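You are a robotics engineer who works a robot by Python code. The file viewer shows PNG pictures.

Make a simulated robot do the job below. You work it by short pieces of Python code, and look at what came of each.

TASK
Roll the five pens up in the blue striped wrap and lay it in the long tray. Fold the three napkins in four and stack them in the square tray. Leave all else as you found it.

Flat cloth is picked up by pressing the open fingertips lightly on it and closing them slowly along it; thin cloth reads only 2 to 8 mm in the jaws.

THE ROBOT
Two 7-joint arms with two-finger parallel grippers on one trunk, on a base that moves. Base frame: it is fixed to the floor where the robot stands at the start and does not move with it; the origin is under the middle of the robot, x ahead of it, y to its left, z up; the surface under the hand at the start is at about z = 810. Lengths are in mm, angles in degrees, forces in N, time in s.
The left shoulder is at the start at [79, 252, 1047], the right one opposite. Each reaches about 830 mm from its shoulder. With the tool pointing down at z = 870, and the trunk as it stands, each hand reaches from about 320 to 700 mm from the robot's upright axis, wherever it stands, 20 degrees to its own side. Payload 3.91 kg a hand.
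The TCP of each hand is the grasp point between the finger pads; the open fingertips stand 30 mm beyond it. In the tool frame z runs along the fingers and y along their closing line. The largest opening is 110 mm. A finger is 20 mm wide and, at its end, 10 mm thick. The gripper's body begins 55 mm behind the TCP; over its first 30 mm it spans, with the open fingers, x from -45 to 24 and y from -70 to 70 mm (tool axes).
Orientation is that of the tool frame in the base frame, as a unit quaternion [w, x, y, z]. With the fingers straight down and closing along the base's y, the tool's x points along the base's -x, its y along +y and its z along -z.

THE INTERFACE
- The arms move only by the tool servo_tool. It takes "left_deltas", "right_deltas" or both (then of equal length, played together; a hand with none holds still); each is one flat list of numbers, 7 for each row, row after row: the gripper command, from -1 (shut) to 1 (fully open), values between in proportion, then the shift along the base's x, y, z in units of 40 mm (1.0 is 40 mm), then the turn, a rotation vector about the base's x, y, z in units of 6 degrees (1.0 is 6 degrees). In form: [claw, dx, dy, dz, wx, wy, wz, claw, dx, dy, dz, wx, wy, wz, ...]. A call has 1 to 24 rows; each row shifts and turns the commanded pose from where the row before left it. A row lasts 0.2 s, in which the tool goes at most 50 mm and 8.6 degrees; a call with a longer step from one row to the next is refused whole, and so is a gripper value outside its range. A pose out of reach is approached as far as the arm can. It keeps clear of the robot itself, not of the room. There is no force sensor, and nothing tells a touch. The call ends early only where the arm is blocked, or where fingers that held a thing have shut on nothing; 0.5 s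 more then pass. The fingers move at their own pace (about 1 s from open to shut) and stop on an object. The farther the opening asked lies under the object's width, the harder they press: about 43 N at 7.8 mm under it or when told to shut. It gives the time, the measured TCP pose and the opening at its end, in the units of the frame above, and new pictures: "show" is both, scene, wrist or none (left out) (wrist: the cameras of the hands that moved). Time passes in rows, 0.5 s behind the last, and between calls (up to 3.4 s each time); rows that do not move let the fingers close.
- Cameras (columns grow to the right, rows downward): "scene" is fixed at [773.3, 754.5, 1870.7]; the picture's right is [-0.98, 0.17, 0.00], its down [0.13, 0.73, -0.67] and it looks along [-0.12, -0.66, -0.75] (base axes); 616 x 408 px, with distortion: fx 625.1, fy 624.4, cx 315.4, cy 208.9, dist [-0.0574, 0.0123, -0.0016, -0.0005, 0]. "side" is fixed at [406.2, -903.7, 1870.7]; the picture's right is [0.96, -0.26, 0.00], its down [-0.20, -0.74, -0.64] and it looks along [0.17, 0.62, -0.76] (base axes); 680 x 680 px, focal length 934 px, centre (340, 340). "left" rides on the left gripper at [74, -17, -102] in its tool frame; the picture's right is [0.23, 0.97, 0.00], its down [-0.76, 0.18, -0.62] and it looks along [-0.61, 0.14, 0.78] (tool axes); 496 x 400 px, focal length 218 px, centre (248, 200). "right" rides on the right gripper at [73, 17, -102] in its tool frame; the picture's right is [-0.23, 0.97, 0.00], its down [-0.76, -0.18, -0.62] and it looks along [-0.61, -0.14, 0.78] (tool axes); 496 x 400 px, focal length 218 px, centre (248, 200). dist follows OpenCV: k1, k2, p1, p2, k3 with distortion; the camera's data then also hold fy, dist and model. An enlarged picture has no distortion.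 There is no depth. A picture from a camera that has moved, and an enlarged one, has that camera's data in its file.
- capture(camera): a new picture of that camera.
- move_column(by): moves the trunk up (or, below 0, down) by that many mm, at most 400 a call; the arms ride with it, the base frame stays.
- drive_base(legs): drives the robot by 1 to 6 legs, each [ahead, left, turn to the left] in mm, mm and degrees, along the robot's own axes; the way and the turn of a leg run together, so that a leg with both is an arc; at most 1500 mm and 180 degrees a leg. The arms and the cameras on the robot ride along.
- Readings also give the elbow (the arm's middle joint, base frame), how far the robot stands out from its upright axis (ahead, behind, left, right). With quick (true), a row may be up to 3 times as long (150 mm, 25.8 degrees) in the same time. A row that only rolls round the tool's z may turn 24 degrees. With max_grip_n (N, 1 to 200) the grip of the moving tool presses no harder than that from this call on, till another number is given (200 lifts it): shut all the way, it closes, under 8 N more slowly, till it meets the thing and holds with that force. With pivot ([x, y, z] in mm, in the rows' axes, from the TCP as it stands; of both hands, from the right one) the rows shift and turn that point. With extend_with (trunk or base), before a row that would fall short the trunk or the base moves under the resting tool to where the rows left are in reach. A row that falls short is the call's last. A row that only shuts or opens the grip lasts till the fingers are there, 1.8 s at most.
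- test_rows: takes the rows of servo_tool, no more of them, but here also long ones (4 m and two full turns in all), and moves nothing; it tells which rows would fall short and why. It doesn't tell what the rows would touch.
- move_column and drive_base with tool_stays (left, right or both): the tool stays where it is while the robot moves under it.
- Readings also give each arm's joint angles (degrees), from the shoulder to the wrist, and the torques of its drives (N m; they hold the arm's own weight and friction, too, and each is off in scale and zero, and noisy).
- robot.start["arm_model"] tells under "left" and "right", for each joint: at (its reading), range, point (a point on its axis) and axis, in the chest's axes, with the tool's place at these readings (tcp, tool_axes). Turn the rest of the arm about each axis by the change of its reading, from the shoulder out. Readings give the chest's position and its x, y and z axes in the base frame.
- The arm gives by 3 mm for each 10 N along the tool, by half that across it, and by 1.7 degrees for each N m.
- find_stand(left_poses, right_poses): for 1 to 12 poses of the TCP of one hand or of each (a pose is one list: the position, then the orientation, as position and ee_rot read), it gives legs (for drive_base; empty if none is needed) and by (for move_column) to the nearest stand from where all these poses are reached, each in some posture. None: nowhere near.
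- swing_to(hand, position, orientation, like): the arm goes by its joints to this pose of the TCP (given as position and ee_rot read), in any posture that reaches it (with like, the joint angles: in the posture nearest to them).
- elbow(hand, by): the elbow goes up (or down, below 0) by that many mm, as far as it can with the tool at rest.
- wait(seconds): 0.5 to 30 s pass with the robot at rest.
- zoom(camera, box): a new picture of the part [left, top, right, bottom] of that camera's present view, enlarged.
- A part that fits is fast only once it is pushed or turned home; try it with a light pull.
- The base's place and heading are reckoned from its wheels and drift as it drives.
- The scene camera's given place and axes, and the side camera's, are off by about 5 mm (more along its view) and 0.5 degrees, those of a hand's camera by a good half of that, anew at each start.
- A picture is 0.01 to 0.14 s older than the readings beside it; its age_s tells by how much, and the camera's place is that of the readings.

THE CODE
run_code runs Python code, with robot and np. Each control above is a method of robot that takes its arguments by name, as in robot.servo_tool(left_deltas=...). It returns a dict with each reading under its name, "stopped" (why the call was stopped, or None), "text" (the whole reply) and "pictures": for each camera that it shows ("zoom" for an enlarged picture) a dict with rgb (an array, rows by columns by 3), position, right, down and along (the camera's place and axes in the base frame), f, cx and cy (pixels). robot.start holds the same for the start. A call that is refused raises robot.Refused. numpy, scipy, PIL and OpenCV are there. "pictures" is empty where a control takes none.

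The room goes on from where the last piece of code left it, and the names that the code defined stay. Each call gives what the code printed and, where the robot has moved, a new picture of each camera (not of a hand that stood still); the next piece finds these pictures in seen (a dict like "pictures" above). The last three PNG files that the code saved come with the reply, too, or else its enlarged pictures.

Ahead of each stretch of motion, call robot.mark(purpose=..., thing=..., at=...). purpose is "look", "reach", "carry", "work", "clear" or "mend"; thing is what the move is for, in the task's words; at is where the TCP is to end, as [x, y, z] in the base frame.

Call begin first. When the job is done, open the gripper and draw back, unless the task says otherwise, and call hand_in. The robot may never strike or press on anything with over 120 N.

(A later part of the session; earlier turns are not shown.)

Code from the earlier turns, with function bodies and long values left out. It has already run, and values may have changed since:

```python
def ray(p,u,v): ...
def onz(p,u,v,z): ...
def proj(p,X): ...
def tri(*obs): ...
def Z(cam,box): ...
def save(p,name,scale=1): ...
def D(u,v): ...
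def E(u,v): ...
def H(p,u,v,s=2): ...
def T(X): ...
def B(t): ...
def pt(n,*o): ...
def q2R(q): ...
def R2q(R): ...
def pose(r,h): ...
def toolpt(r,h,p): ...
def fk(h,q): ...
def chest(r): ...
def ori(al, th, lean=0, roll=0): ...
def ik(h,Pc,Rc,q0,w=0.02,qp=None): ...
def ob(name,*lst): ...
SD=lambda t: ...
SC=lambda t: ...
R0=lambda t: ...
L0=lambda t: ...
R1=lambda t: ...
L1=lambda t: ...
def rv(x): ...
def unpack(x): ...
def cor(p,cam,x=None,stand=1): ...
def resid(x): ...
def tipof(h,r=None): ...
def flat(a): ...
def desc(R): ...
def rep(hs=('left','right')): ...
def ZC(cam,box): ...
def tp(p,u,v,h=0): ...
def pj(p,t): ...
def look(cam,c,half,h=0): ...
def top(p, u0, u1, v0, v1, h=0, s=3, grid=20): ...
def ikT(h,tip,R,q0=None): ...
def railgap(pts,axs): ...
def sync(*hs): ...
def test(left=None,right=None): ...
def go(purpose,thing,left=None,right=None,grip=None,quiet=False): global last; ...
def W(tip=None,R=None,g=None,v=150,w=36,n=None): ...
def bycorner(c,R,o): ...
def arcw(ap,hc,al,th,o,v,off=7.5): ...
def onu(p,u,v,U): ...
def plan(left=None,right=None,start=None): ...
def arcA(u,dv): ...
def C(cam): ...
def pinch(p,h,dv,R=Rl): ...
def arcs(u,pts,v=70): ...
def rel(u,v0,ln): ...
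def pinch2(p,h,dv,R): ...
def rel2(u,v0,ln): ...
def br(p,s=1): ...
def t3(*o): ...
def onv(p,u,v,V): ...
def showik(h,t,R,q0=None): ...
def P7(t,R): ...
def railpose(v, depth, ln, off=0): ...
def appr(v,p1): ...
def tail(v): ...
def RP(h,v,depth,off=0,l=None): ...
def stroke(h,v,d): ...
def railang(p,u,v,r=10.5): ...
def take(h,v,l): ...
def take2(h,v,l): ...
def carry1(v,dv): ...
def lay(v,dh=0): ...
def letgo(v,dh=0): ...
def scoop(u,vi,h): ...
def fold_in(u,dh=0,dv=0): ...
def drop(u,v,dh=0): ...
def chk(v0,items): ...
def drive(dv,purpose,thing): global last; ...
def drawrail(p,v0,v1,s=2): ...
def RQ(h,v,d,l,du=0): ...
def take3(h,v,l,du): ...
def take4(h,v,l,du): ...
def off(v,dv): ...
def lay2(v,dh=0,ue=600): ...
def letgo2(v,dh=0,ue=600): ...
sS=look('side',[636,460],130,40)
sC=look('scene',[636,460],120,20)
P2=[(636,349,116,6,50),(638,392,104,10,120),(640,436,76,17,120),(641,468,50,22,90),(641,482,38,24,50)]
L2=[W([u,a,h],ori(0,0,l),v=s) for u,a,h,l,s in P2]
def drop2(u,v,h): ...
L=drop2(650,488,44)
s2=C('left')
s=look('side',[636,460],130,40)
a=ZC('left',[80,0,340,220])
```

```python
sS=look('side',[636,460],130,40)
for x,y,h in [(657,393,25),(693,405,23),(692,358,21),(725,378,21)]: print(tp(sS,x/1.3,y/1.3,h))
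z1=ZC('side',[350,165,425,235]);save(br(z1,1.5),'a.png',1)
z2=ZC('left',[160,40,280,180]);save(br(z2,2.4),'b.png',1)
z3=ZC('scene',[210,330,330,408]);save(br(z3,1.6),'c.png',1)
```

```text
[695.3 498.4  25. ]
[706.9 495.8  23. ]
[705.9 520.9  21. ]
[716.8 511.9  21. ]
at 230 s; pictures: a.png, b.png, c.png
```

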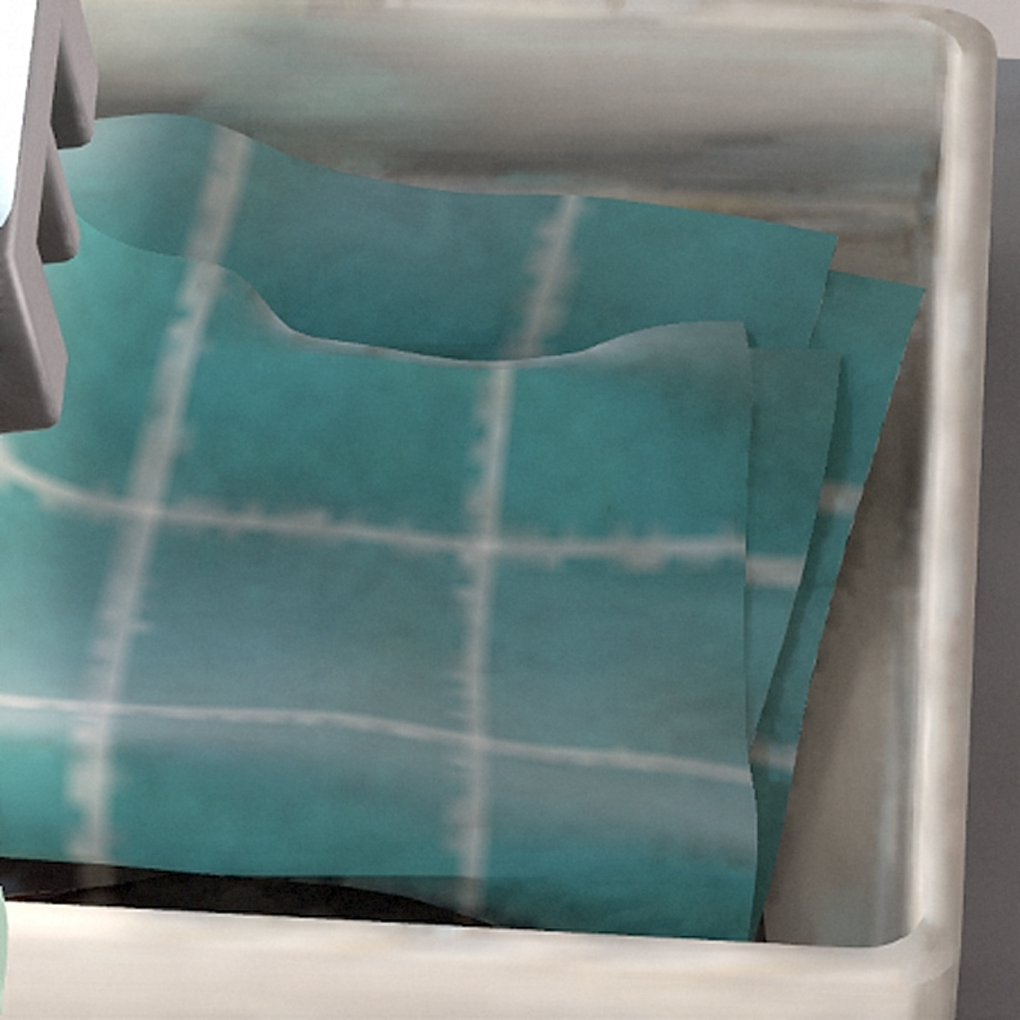

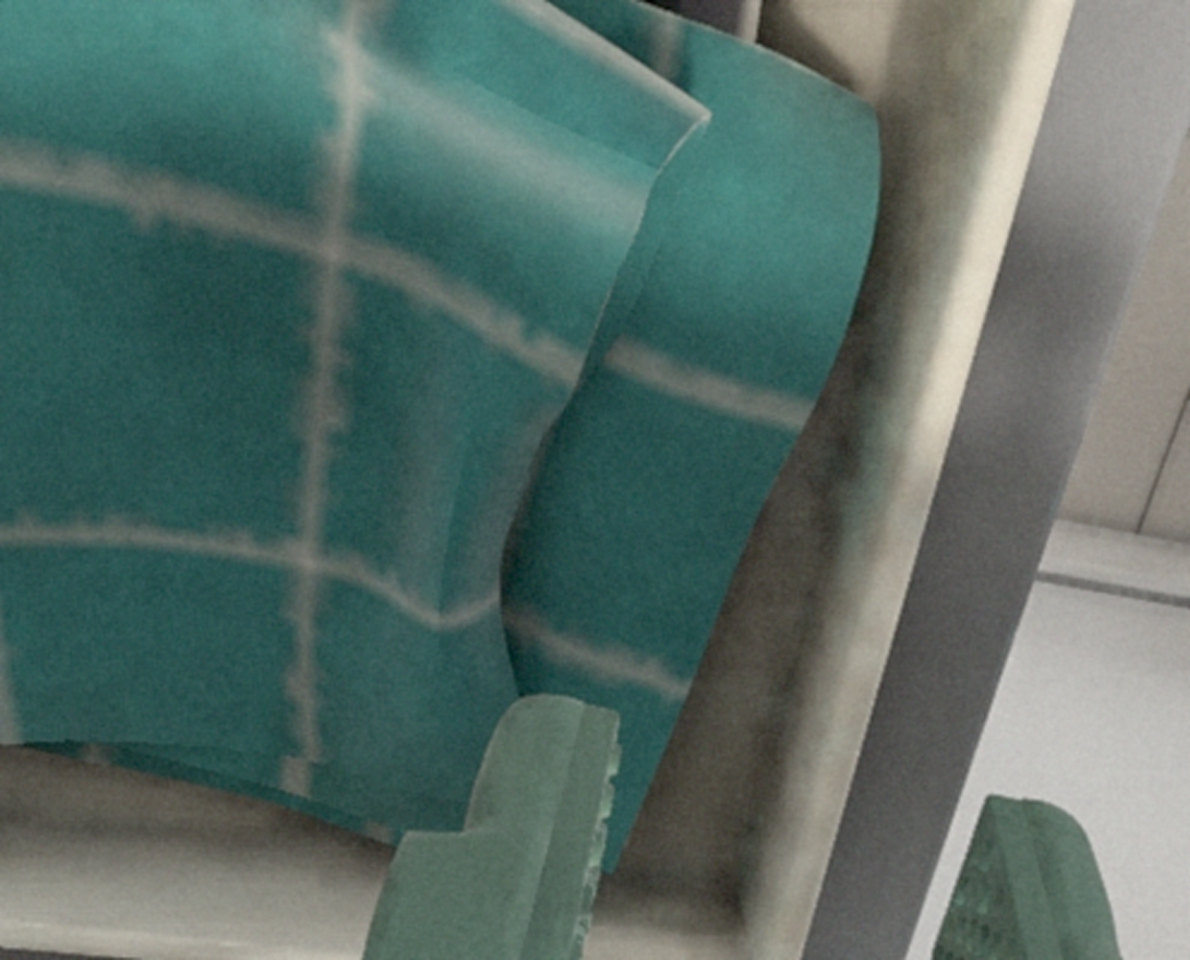

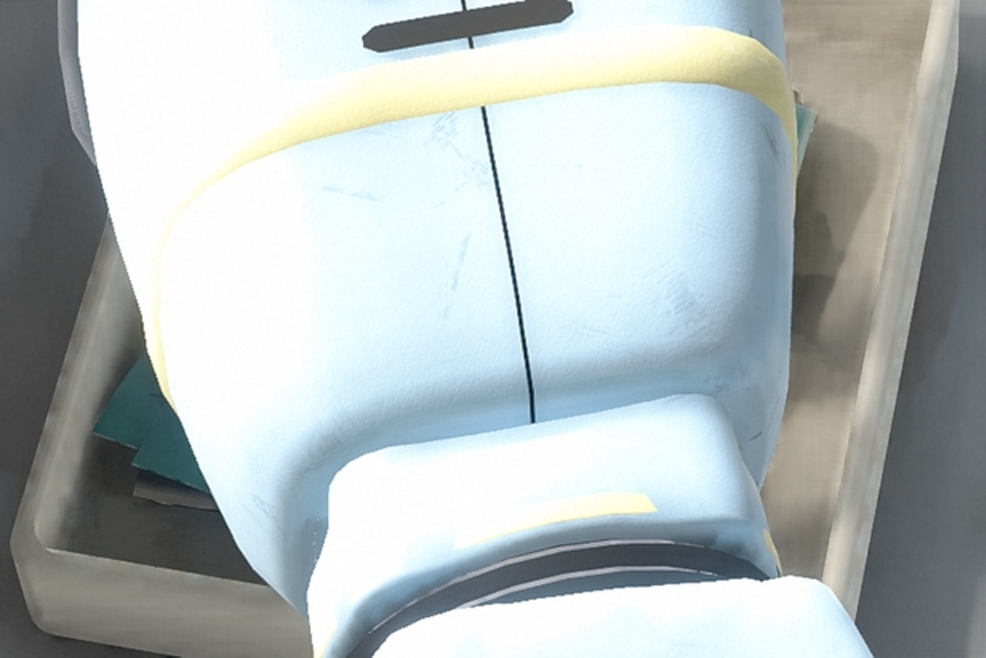

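```python
pts={'upper cross far':((490,546),(308,563)),'upper cross near':((148,512),(332,250)),'crest far line':((508,363),(440,622)),'lower edge far line':((575,197),(688,692)),'lower edge near line':((235,128),(808,420)),'upper edge near line':((210,262),(577,377))}
for k,(a_,b_) in pts.items(): print(k,t3((z1,a_[0]/1.5,a_[1]/1.5),(z2,b_[0]/2.4,b_[1]/2.4)))
for h in (14,18,22): print(h,tp(z2,500/2.4,605/2.4,h),tp(z2,545/2.4,435/2.4,h))
```

```text
upper cross far (array([665.2, 466.6,  14.4]), [0.5, 0.5])
upper cross near (array([623.1, 468.3,  15.6]), [0.4, 0.4])
crest far line (array([665.9, 485.7,  27. ]), [0.6, 0.6])
lower edge far line (array([673. , 524.1,  21.6]), [0.2, 0.2])
lower edge near line (array([629.8, 533. ,  22.6]), [0.2, 0.2])
upper edge near line (array([628.7, 500. ,  28.8]), [0.2, 0.2])
14 [666.6 494.4  14. ] [640.8 498.   14. ]
18 [665.  494.2  18. ] [639.6 497.7  18. ]
22 [663.4 493.9  22. ] [638.5 497.4  22. ]
at 230 s; pictures: none, as the robot has not moved
```

```python
R5=ori(0,0,5)
go('mend','green napkin',left=[W([660,486,50],R5,28,v=130),W([660,485.5,23.8],R5,28,v=50),W(n=0.5)],grip=20)
a=ZC('left',[170,80,330,210]);save(br(a,2),'a.png',1)
z1=ZC('side',[350,165,425,235]);save(br(z1,1.3),'b.png',1)
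```

```text
t 231.9 6 rows
left tip [660.4 484.9  23.9] z [0.0, 0.09, -1.0] y [0.0, 1.0, 0.09] open 29.3 q [132.3, 32.6, -101.1, 101.4, 94.3, -86.9, 67.6] elbow [ 516.  737. 1086.] tau [16.98, 0.69, 8.19, -1.36, -0.07, -0.08, -0.09]
left measured-commanded [ 0.4 -0.6  0.1] [-0.1 -0.2 -0.2]
at 232 s; pictures: scene, left, side, a.png, b.png
```

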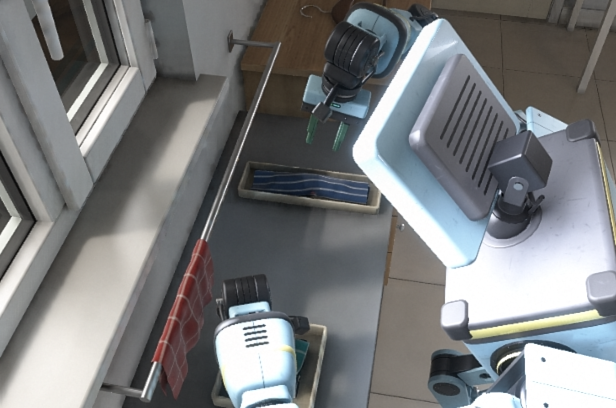

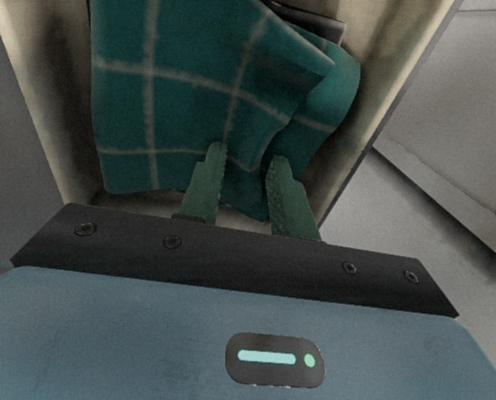

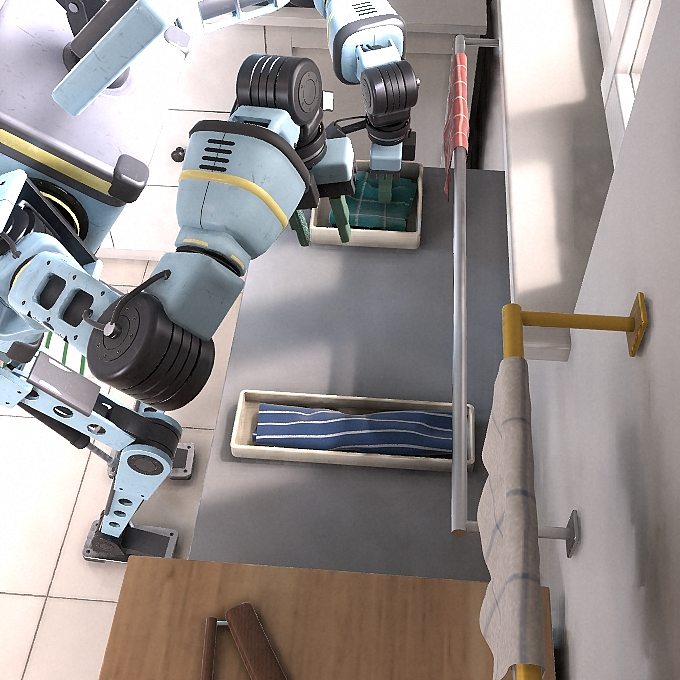

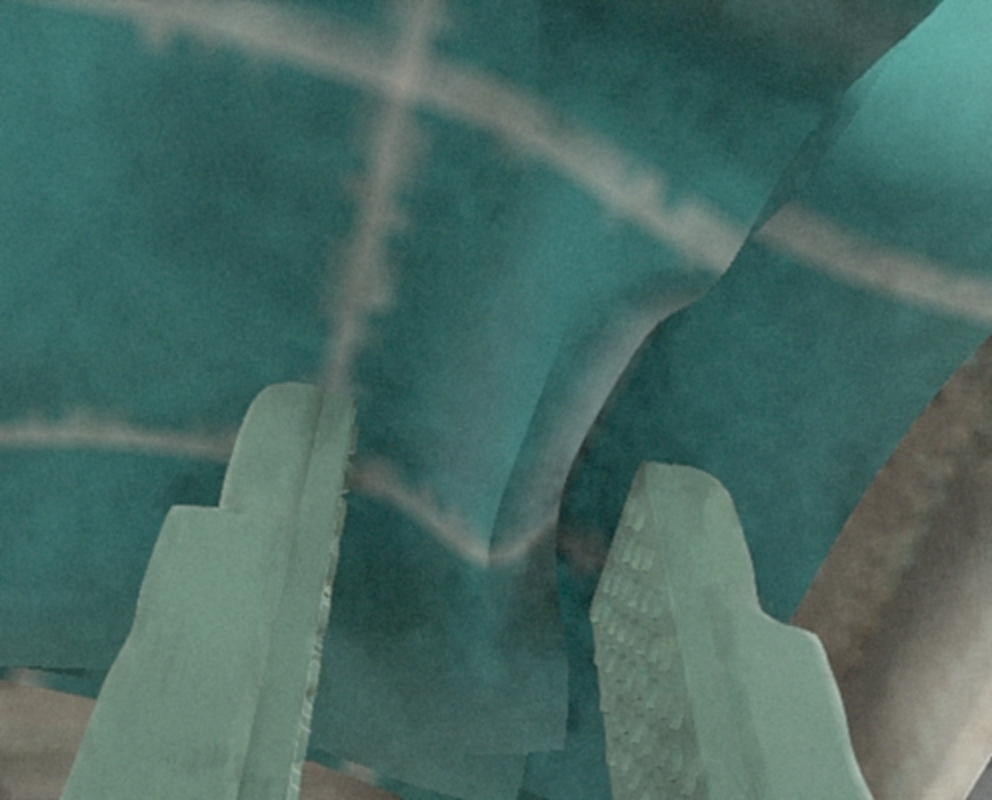

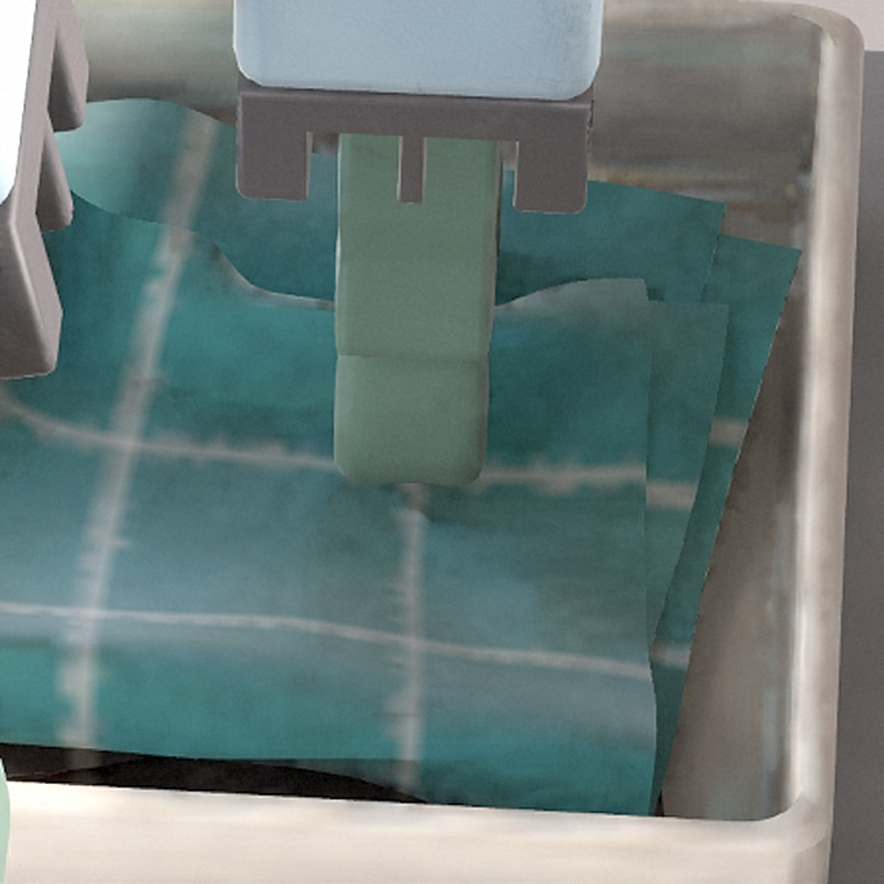

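```python
go('mend','green napkin',left=[W([660,486,22.3],R5,28,n=1),W([660,487,22.3],R5,0,n=7),W(n=1)],grip=20)
a=ZC('left',[150,50,350,210]);save(br(a,2),'a.png',1)
z1=ZC('side',[350,165,425,235]);save(br(z1,1.3),'b.png',1)
```

```text
t 234.9 9 rows
left tip [660.3 485.9  22.3] z [0.0, 0.09, -1.0] y [0.0, 1.0, 0.09] open 3.5 q [132.2, 32.8, -101.2, 101.5, 94.1, -86.8, 67.6] elbow [ 516.  738. 1086.] tau [17.51, -0.63, 8.28, -1.04, -0.1, 0.01, -0.04]
left measured-commanded [ 0.3 -1.1  0. ] [-0.1 -0.2 -0.2]
at 235 s; pictures: scene, left, side, a.png, b.png
```

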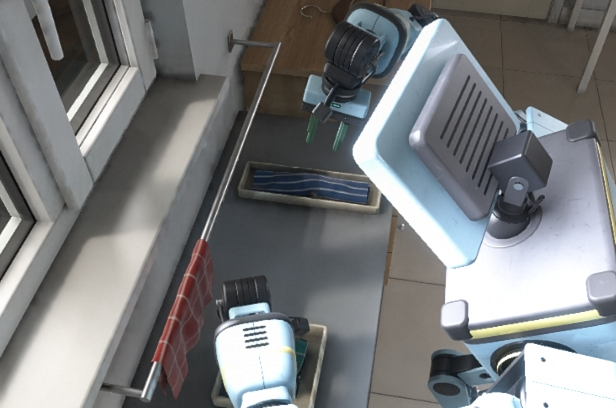

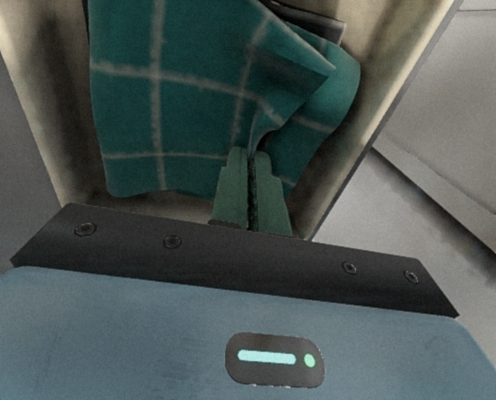

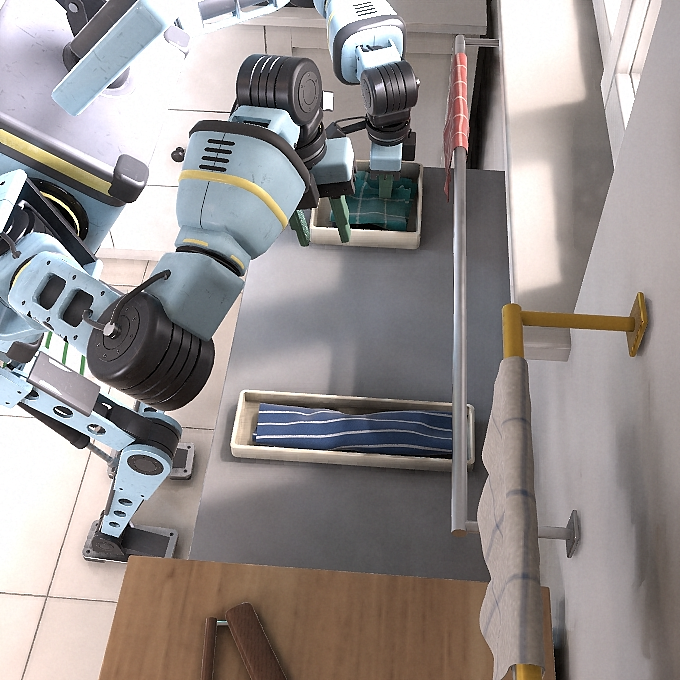

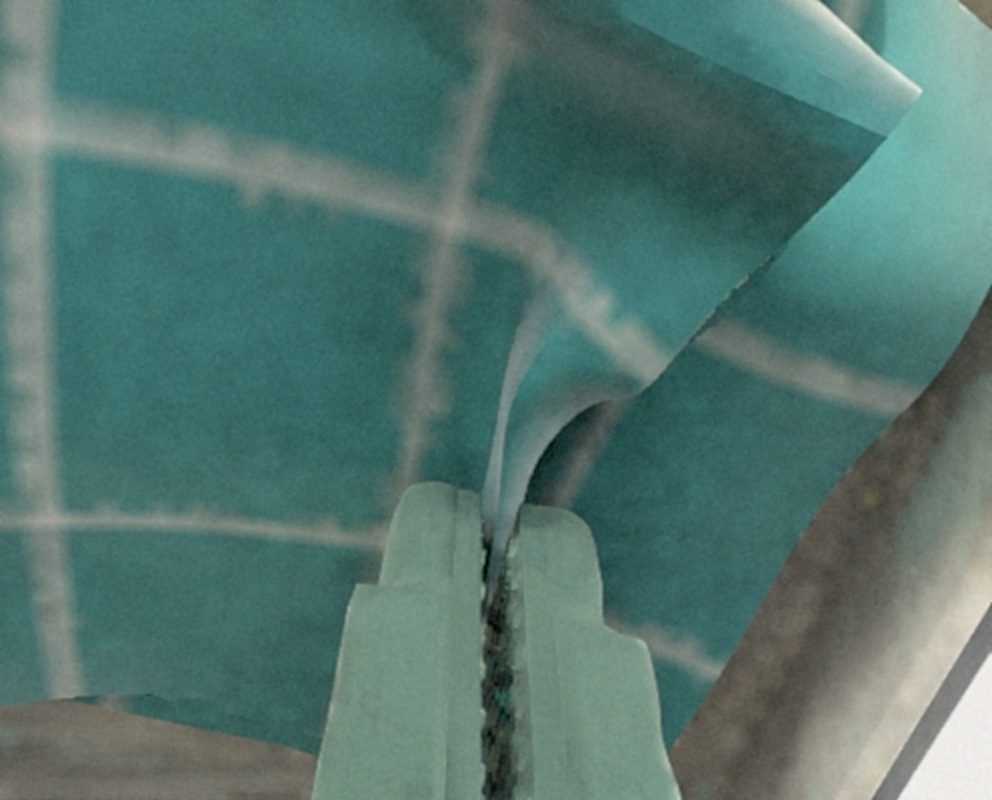

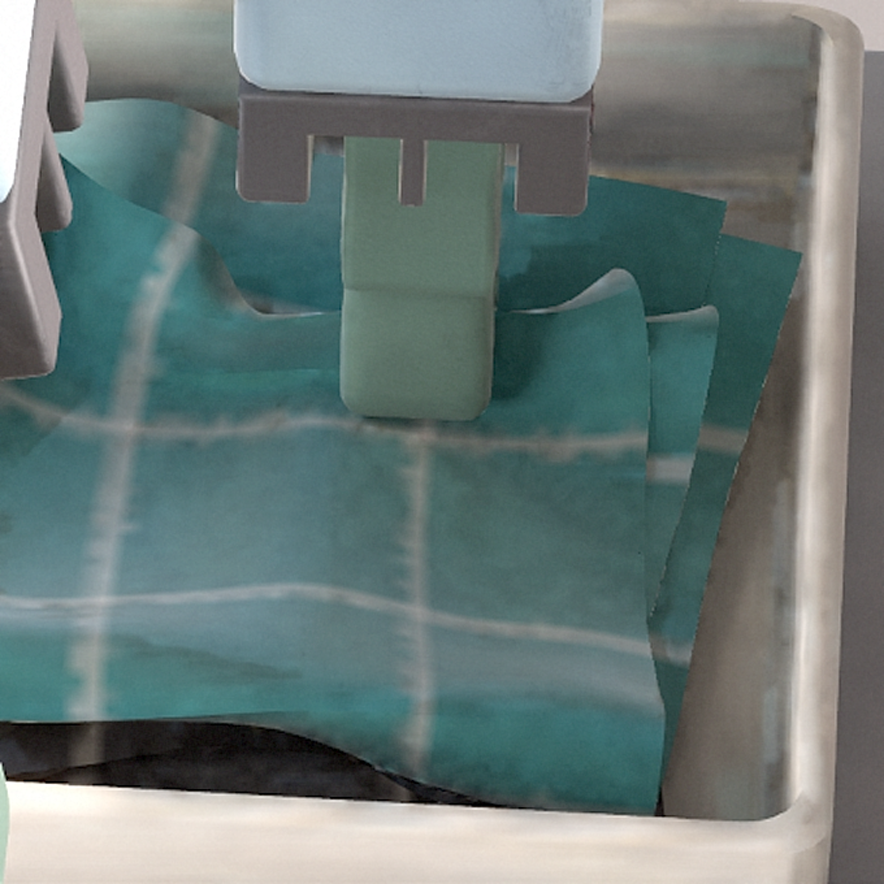

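```python
go('mend','green napkin',left=[W([662,495,36],ori(0,0,14),v=50),W([665,506,36],ori(0,0,24),v=40)],grip=20)
s2=C('left');save(br(dict(rgb=top(s2,540,730,360,570,20,4))),'a.png',1)
z1=ZC('side',[350,165,425,235]);save(br(z1,1.3),'b.png',1)
```

```text
t 236.2 4 rows
left tip [665.2 505.   36.2] z [-0.0, 0.41, -0.91] y [0.0, 0.91, 0.41] open 3.5 q [135.5, 23.3, -107.0, 95.9, 92.2, -99.7, 69.8] elbow [ 533.  688. 1107.] tau [17.85, 0.45, 8.01, -1.86, -0.18, -0.42, -0.04]
left measured-commanded [ 0.2 -1.   0.2] [ 0.   0.3 -0.1]
at 236 s; pictures: scene, left, side, a.png, b.png
```

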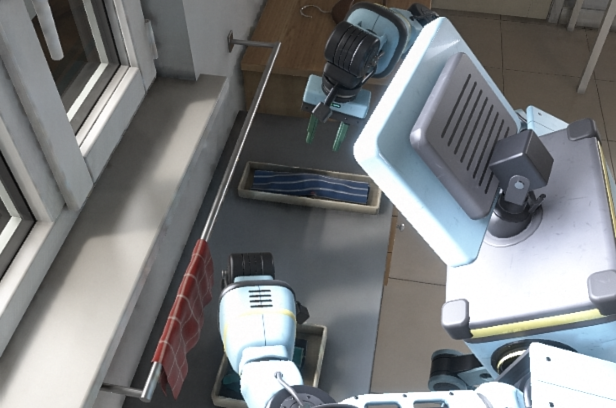

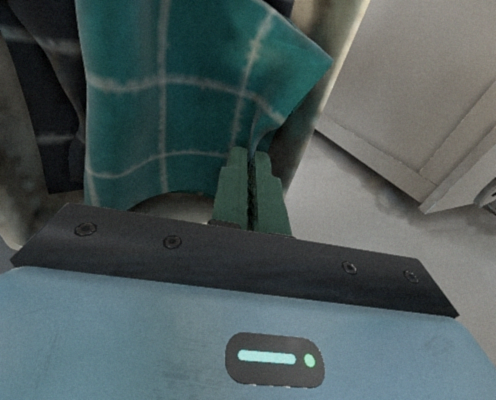

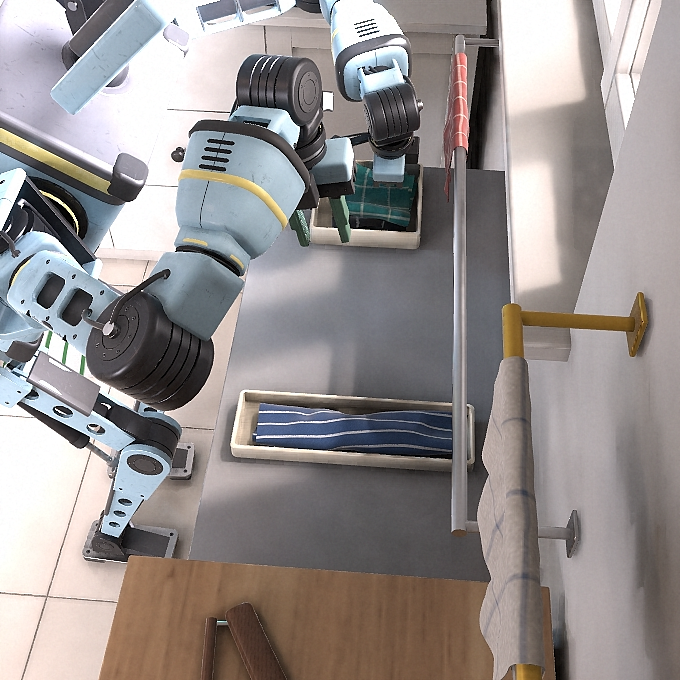

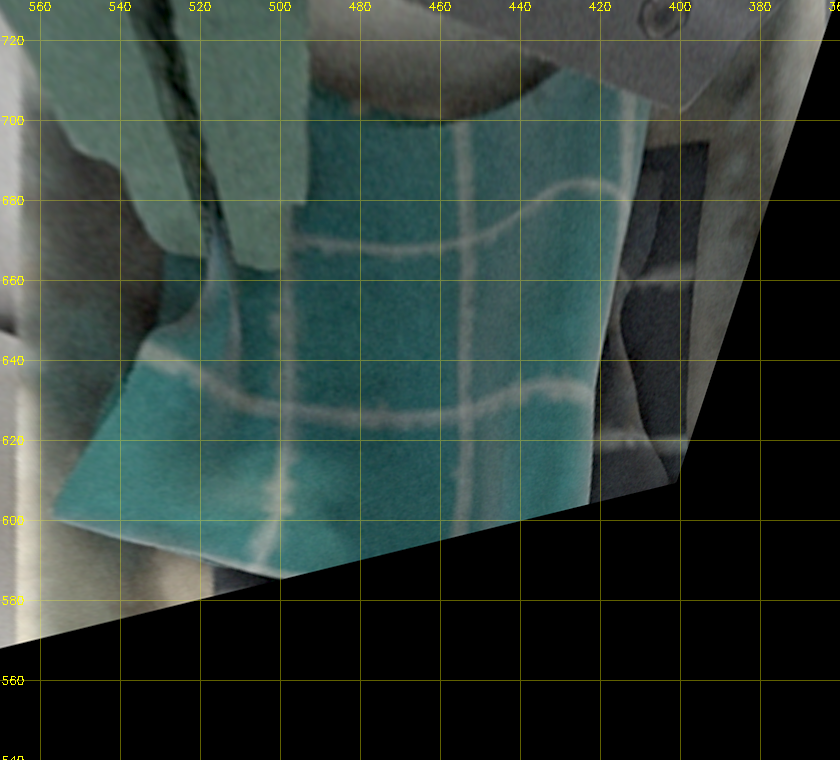

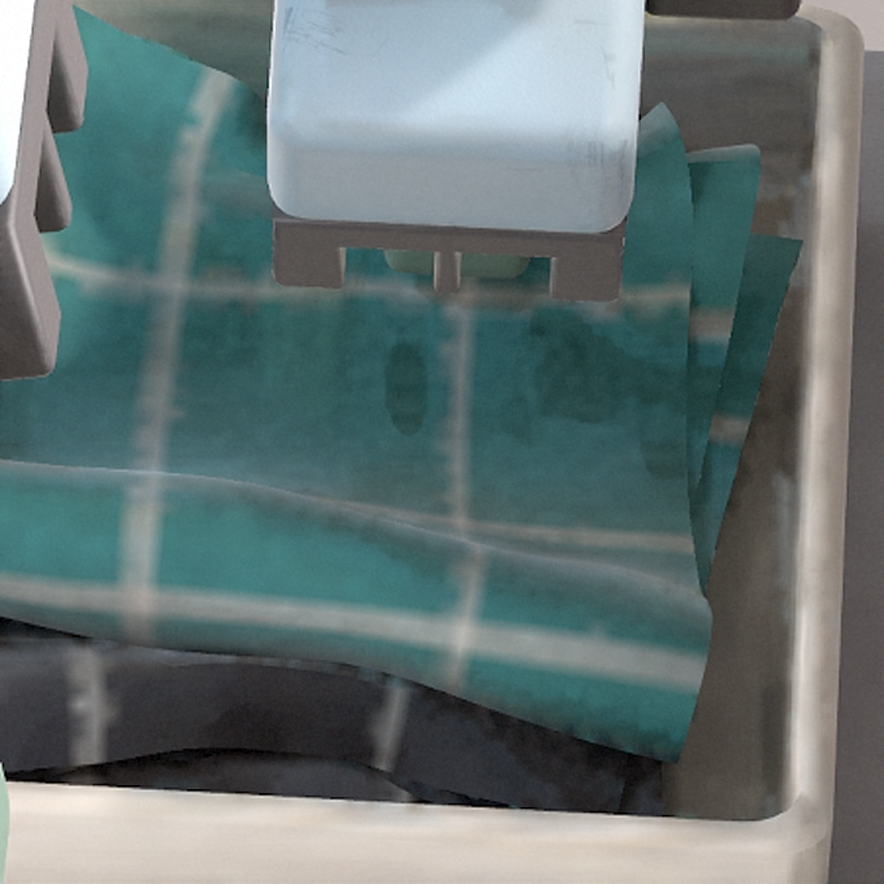

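```python
L=[W([665,503,31],ori(0,0,20),v=30),W([665,512,35],ori(0,0,20),22,n=3),W([665,518,35],ori(0,0,18),22,v=30),W([655,520,110],ori(0,0,8),34,v=120)]
go('clear','green napkin',left=L,grip=20)
s2=C('left');save(br(dict(rgb=top(s2,540,730,360,570,22,4))),'a.png',1)
z1=ZC('side',[345,160,430,245]);save(br(z1,1.3),'b.png',1)
a=ZC('left',[60,0,330,220]);save(br(a,2),'c.png',1)
```

```text
t 238.4 9 rows
left tip [654.5 518.9 110.3] z [0.0, 0.14, -0.99] y [0.0, 0.99, 0.14] open 34.5 q [140.7, 36.0, -98.0, 101.8, 100.8, -96.8, 64.4] elbow [ 497.  753. 1129.] tau [15.83, -1.11, 7.6, -2.14, -0.08, -0.14, -0.03]
left measured-commanded [-0.5 -1.1  0.3] [ 0.1 -0.1 -0.1]
at 238 s; pictures: scene, left, side, a.png, b.png, c.png
```

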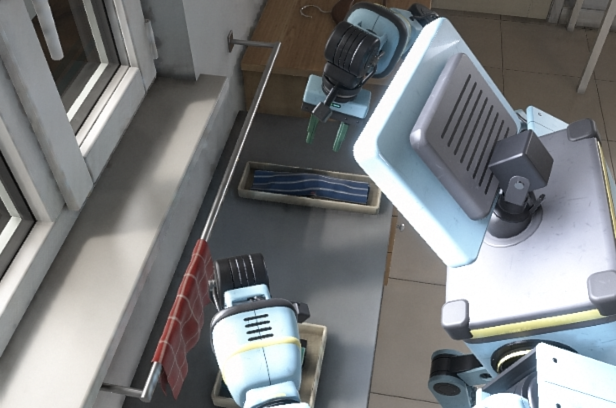

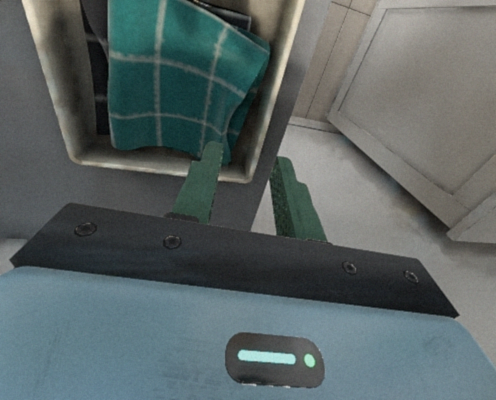

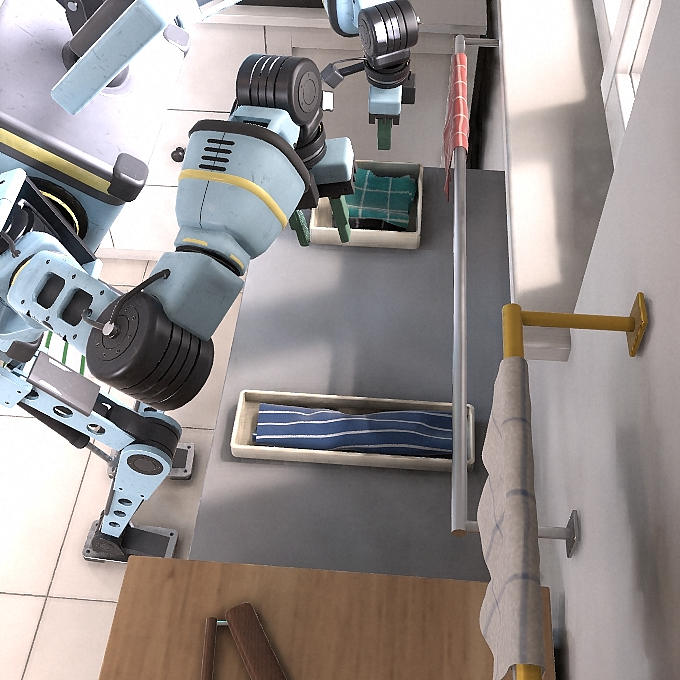

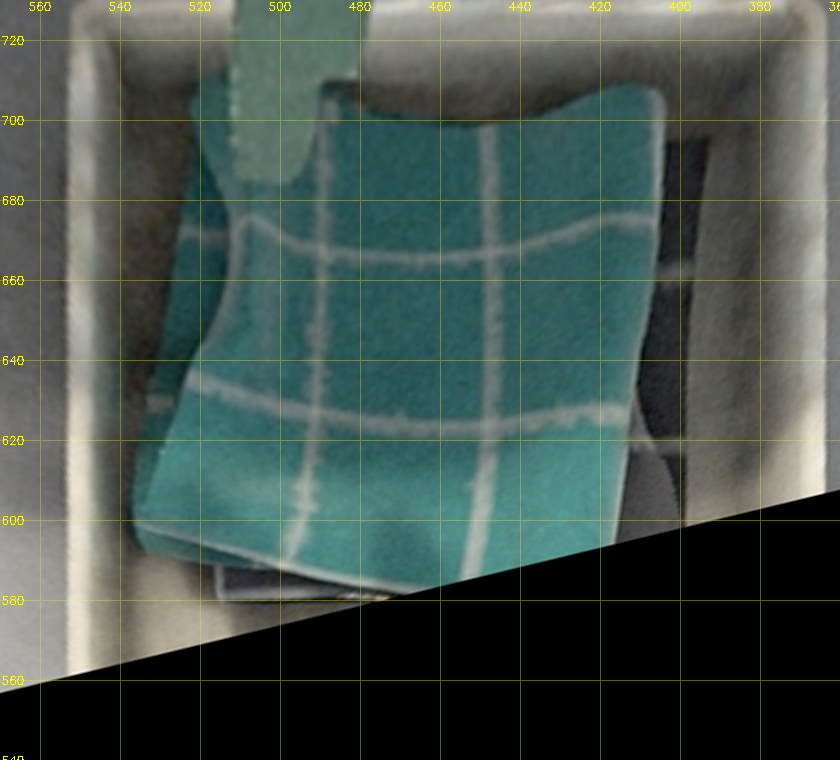

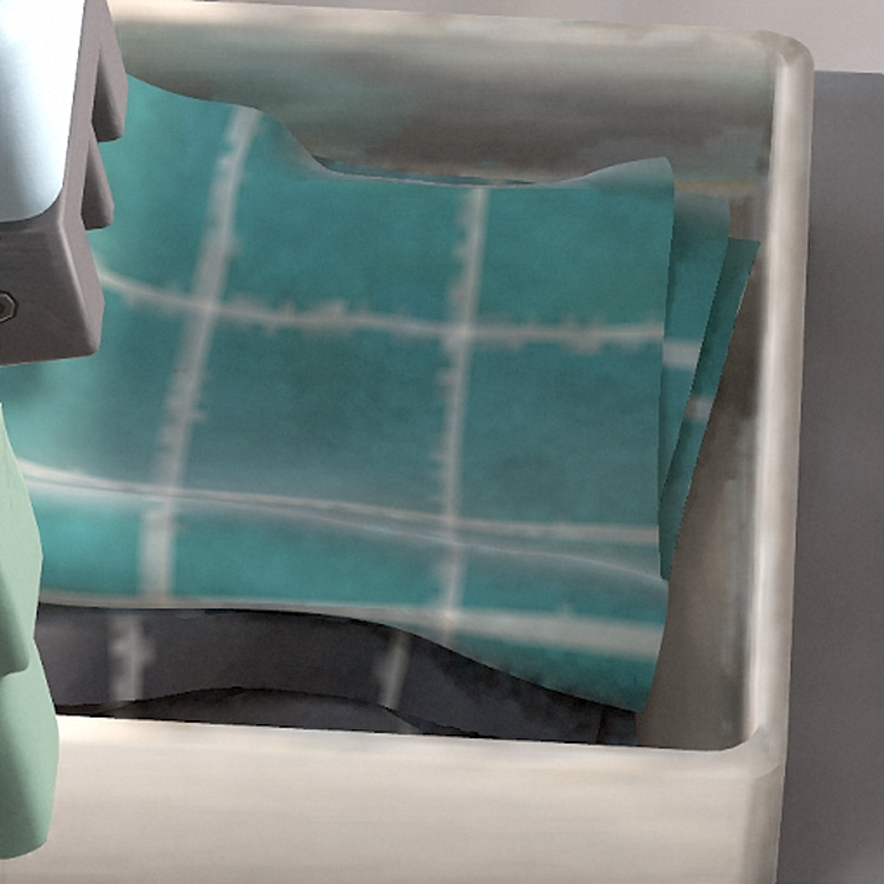

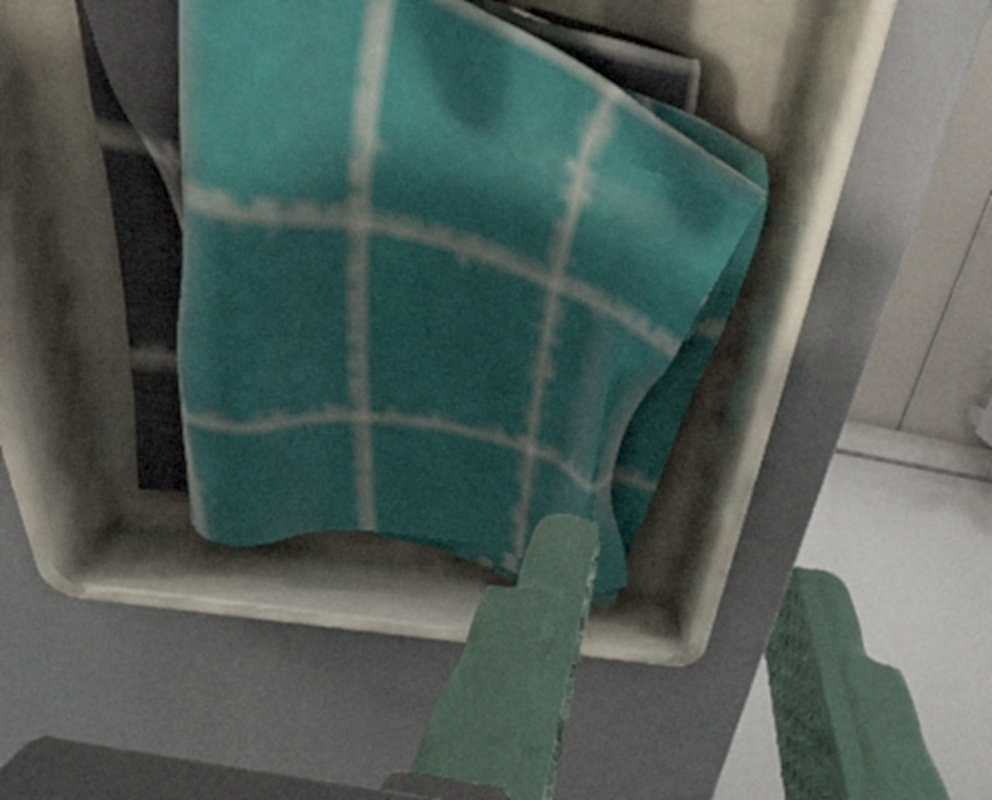

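```python
s1=ZC('side',[420,25,510,210]);s2=ZC('scene',[125,225,230,408])
save(br(s1,1.5),'a.png',1);save(br(s2,2.2),'b.png',1)
```

```text
at 238 s; pictures: a.png, b.png
```

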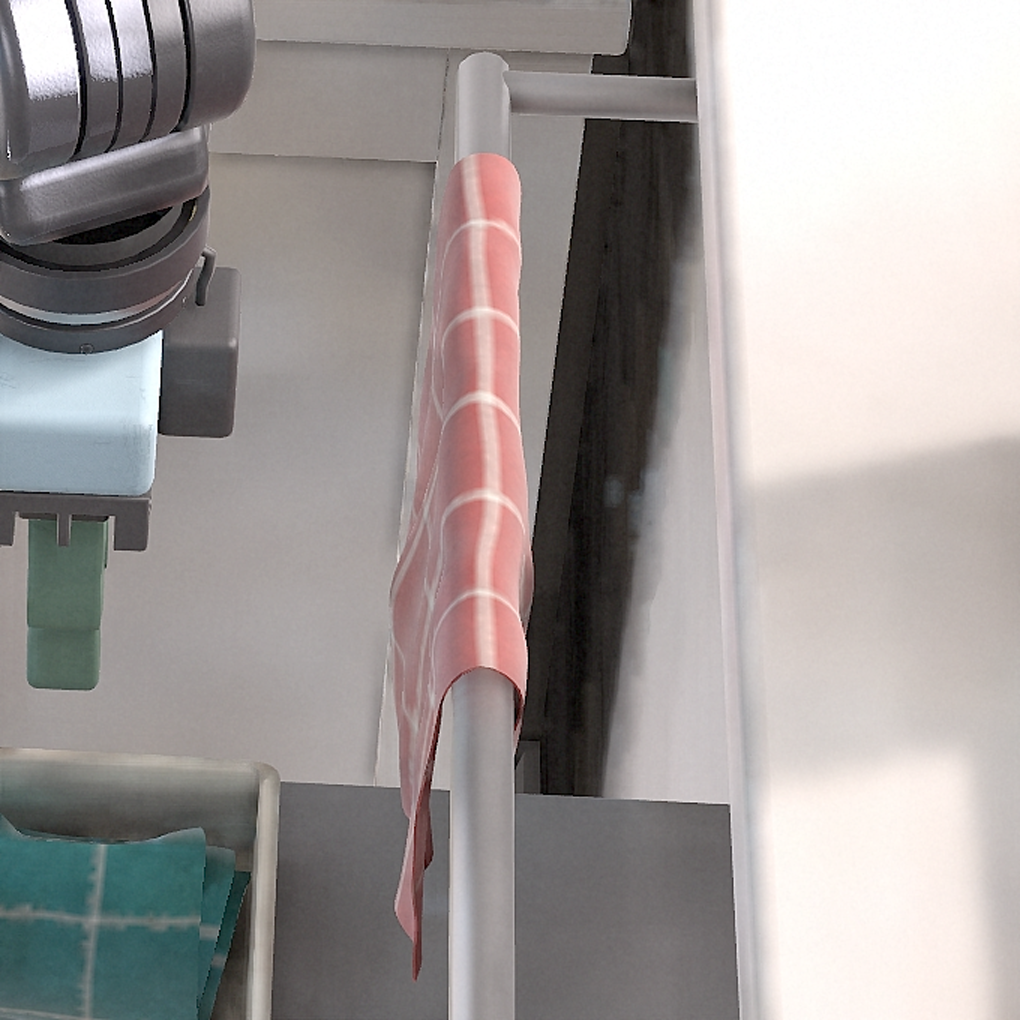

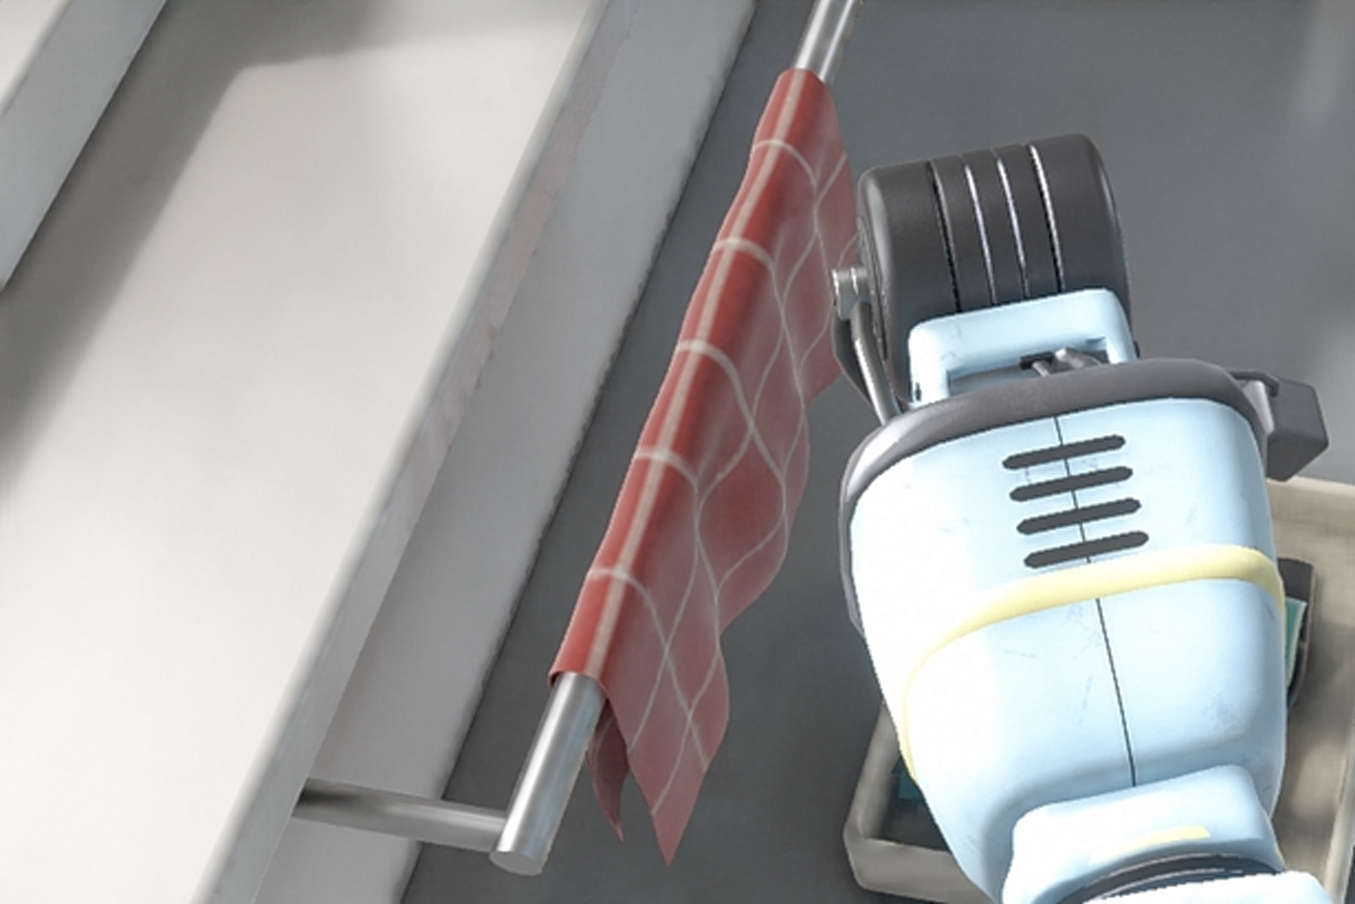

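```python
for x,y in [(467,156),(478,223),(482,312),(485,396),(493,495),(484,593),(486,667)]: print('side',railang(s1,x/1.5,y/1.5))
for x,y in [(802,69),(776,142),(737,243),(694,343),(656,453),(622,574),(594,677)]: print('scene',railang(s2,x/2.2,y/2.2))
ln3=10
L=[W([650,545,215],ori(-40,0,8),40,v=170,w=42),W([690,567,272],ori(-90,0,12),40,v=150,w=42)]
Rr=[W([640,250,268],ori(-90,0,12),40,v=170),W([690,376,272],ori(-90,0,12),40,v=150)]
test(L+take3('left',567,ln3,-1),Rr+take3('right',376,ln3,-1))
```

```text
side (581, 22)
side (547, 5)
side (505, -1)
side (467, -5)
side (424, -17)
side (382, -3)
side (351, -6)
scene (356, 0)
scene (389, 2)
scene (432, 1)
scene (472, -9)
scene (514, -3)
scene (556, 16)
scene (590, 32)
18 rows every row is in reach
at 238 s; pictures: scene, side
```

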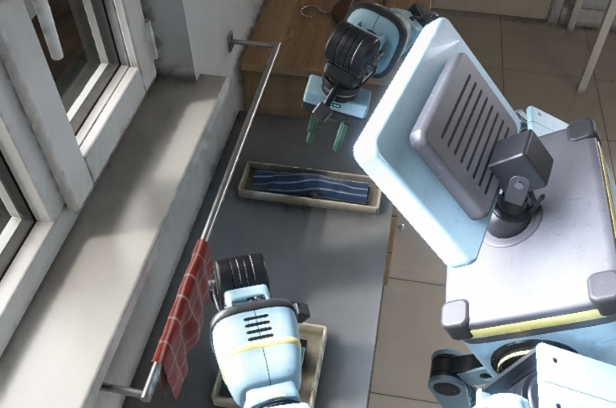

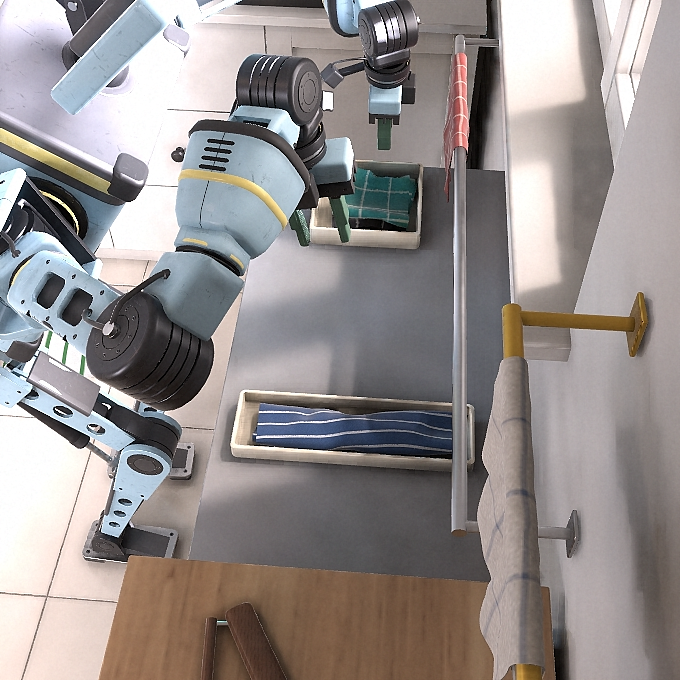

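```python
L=[W([650,545,215],ori(-40,0,8),40,v=170,w=42),W([690,566,272],ori(-90,0,13),40,v=150,w=42)]+take3('left',566,13,-1)
Rr=[W([640,250,268],ori(-90,0,12),40,v=170),W([690,375,272],ori(-90,0,11),40,v=150)]+take3('right',375,10,-1)
go('reach','red napkin',L,Rr,grip=18)
a=ZC('left',[170,70,330,210]);b=ZC('right',[170,70,330,210])
save(np.hstack([drawrail(a,566,630,1.6),drawrail(b,330,420,1.6)]),'a.png',1)
```

```text
t 242.5 18 rows
left tip [772.  565.4 197.8] z [0.22, 0.0, -0.97] y [0.97, -0.0, 0.22] open 40.3 q [140.8, 36.3, -87.7, 79.8, 92.9, -95.7, -46.4] elbow [ 495.  754. 1134.] tau [17.94, -0.91, 7.93, -1.29, -0.26, 0.18, 0.0]
right tip [771.4 373.2 197.9] z [0.17, -0.0, -0.98] y [0.98, -0.01, 0.17] open 40.3 q [140.5, -7.3, -86.1, 44.6, -87.1, 97.3, -37.4] elbow [ 534.  150. 1145.] tau [18.43, 1.85, 6.08, -1.01, -0.07, -0.08, 0.02]
left measured-commanded [ 0.  -0.6 -0.3] [ 0.   0.1 -0.1]
right measured-commanded [ 0.1 -1.8  0. ] [ 0.  -0.1 -0.3]
at 243 s; pictures: scene, right, left, side, a.png
```

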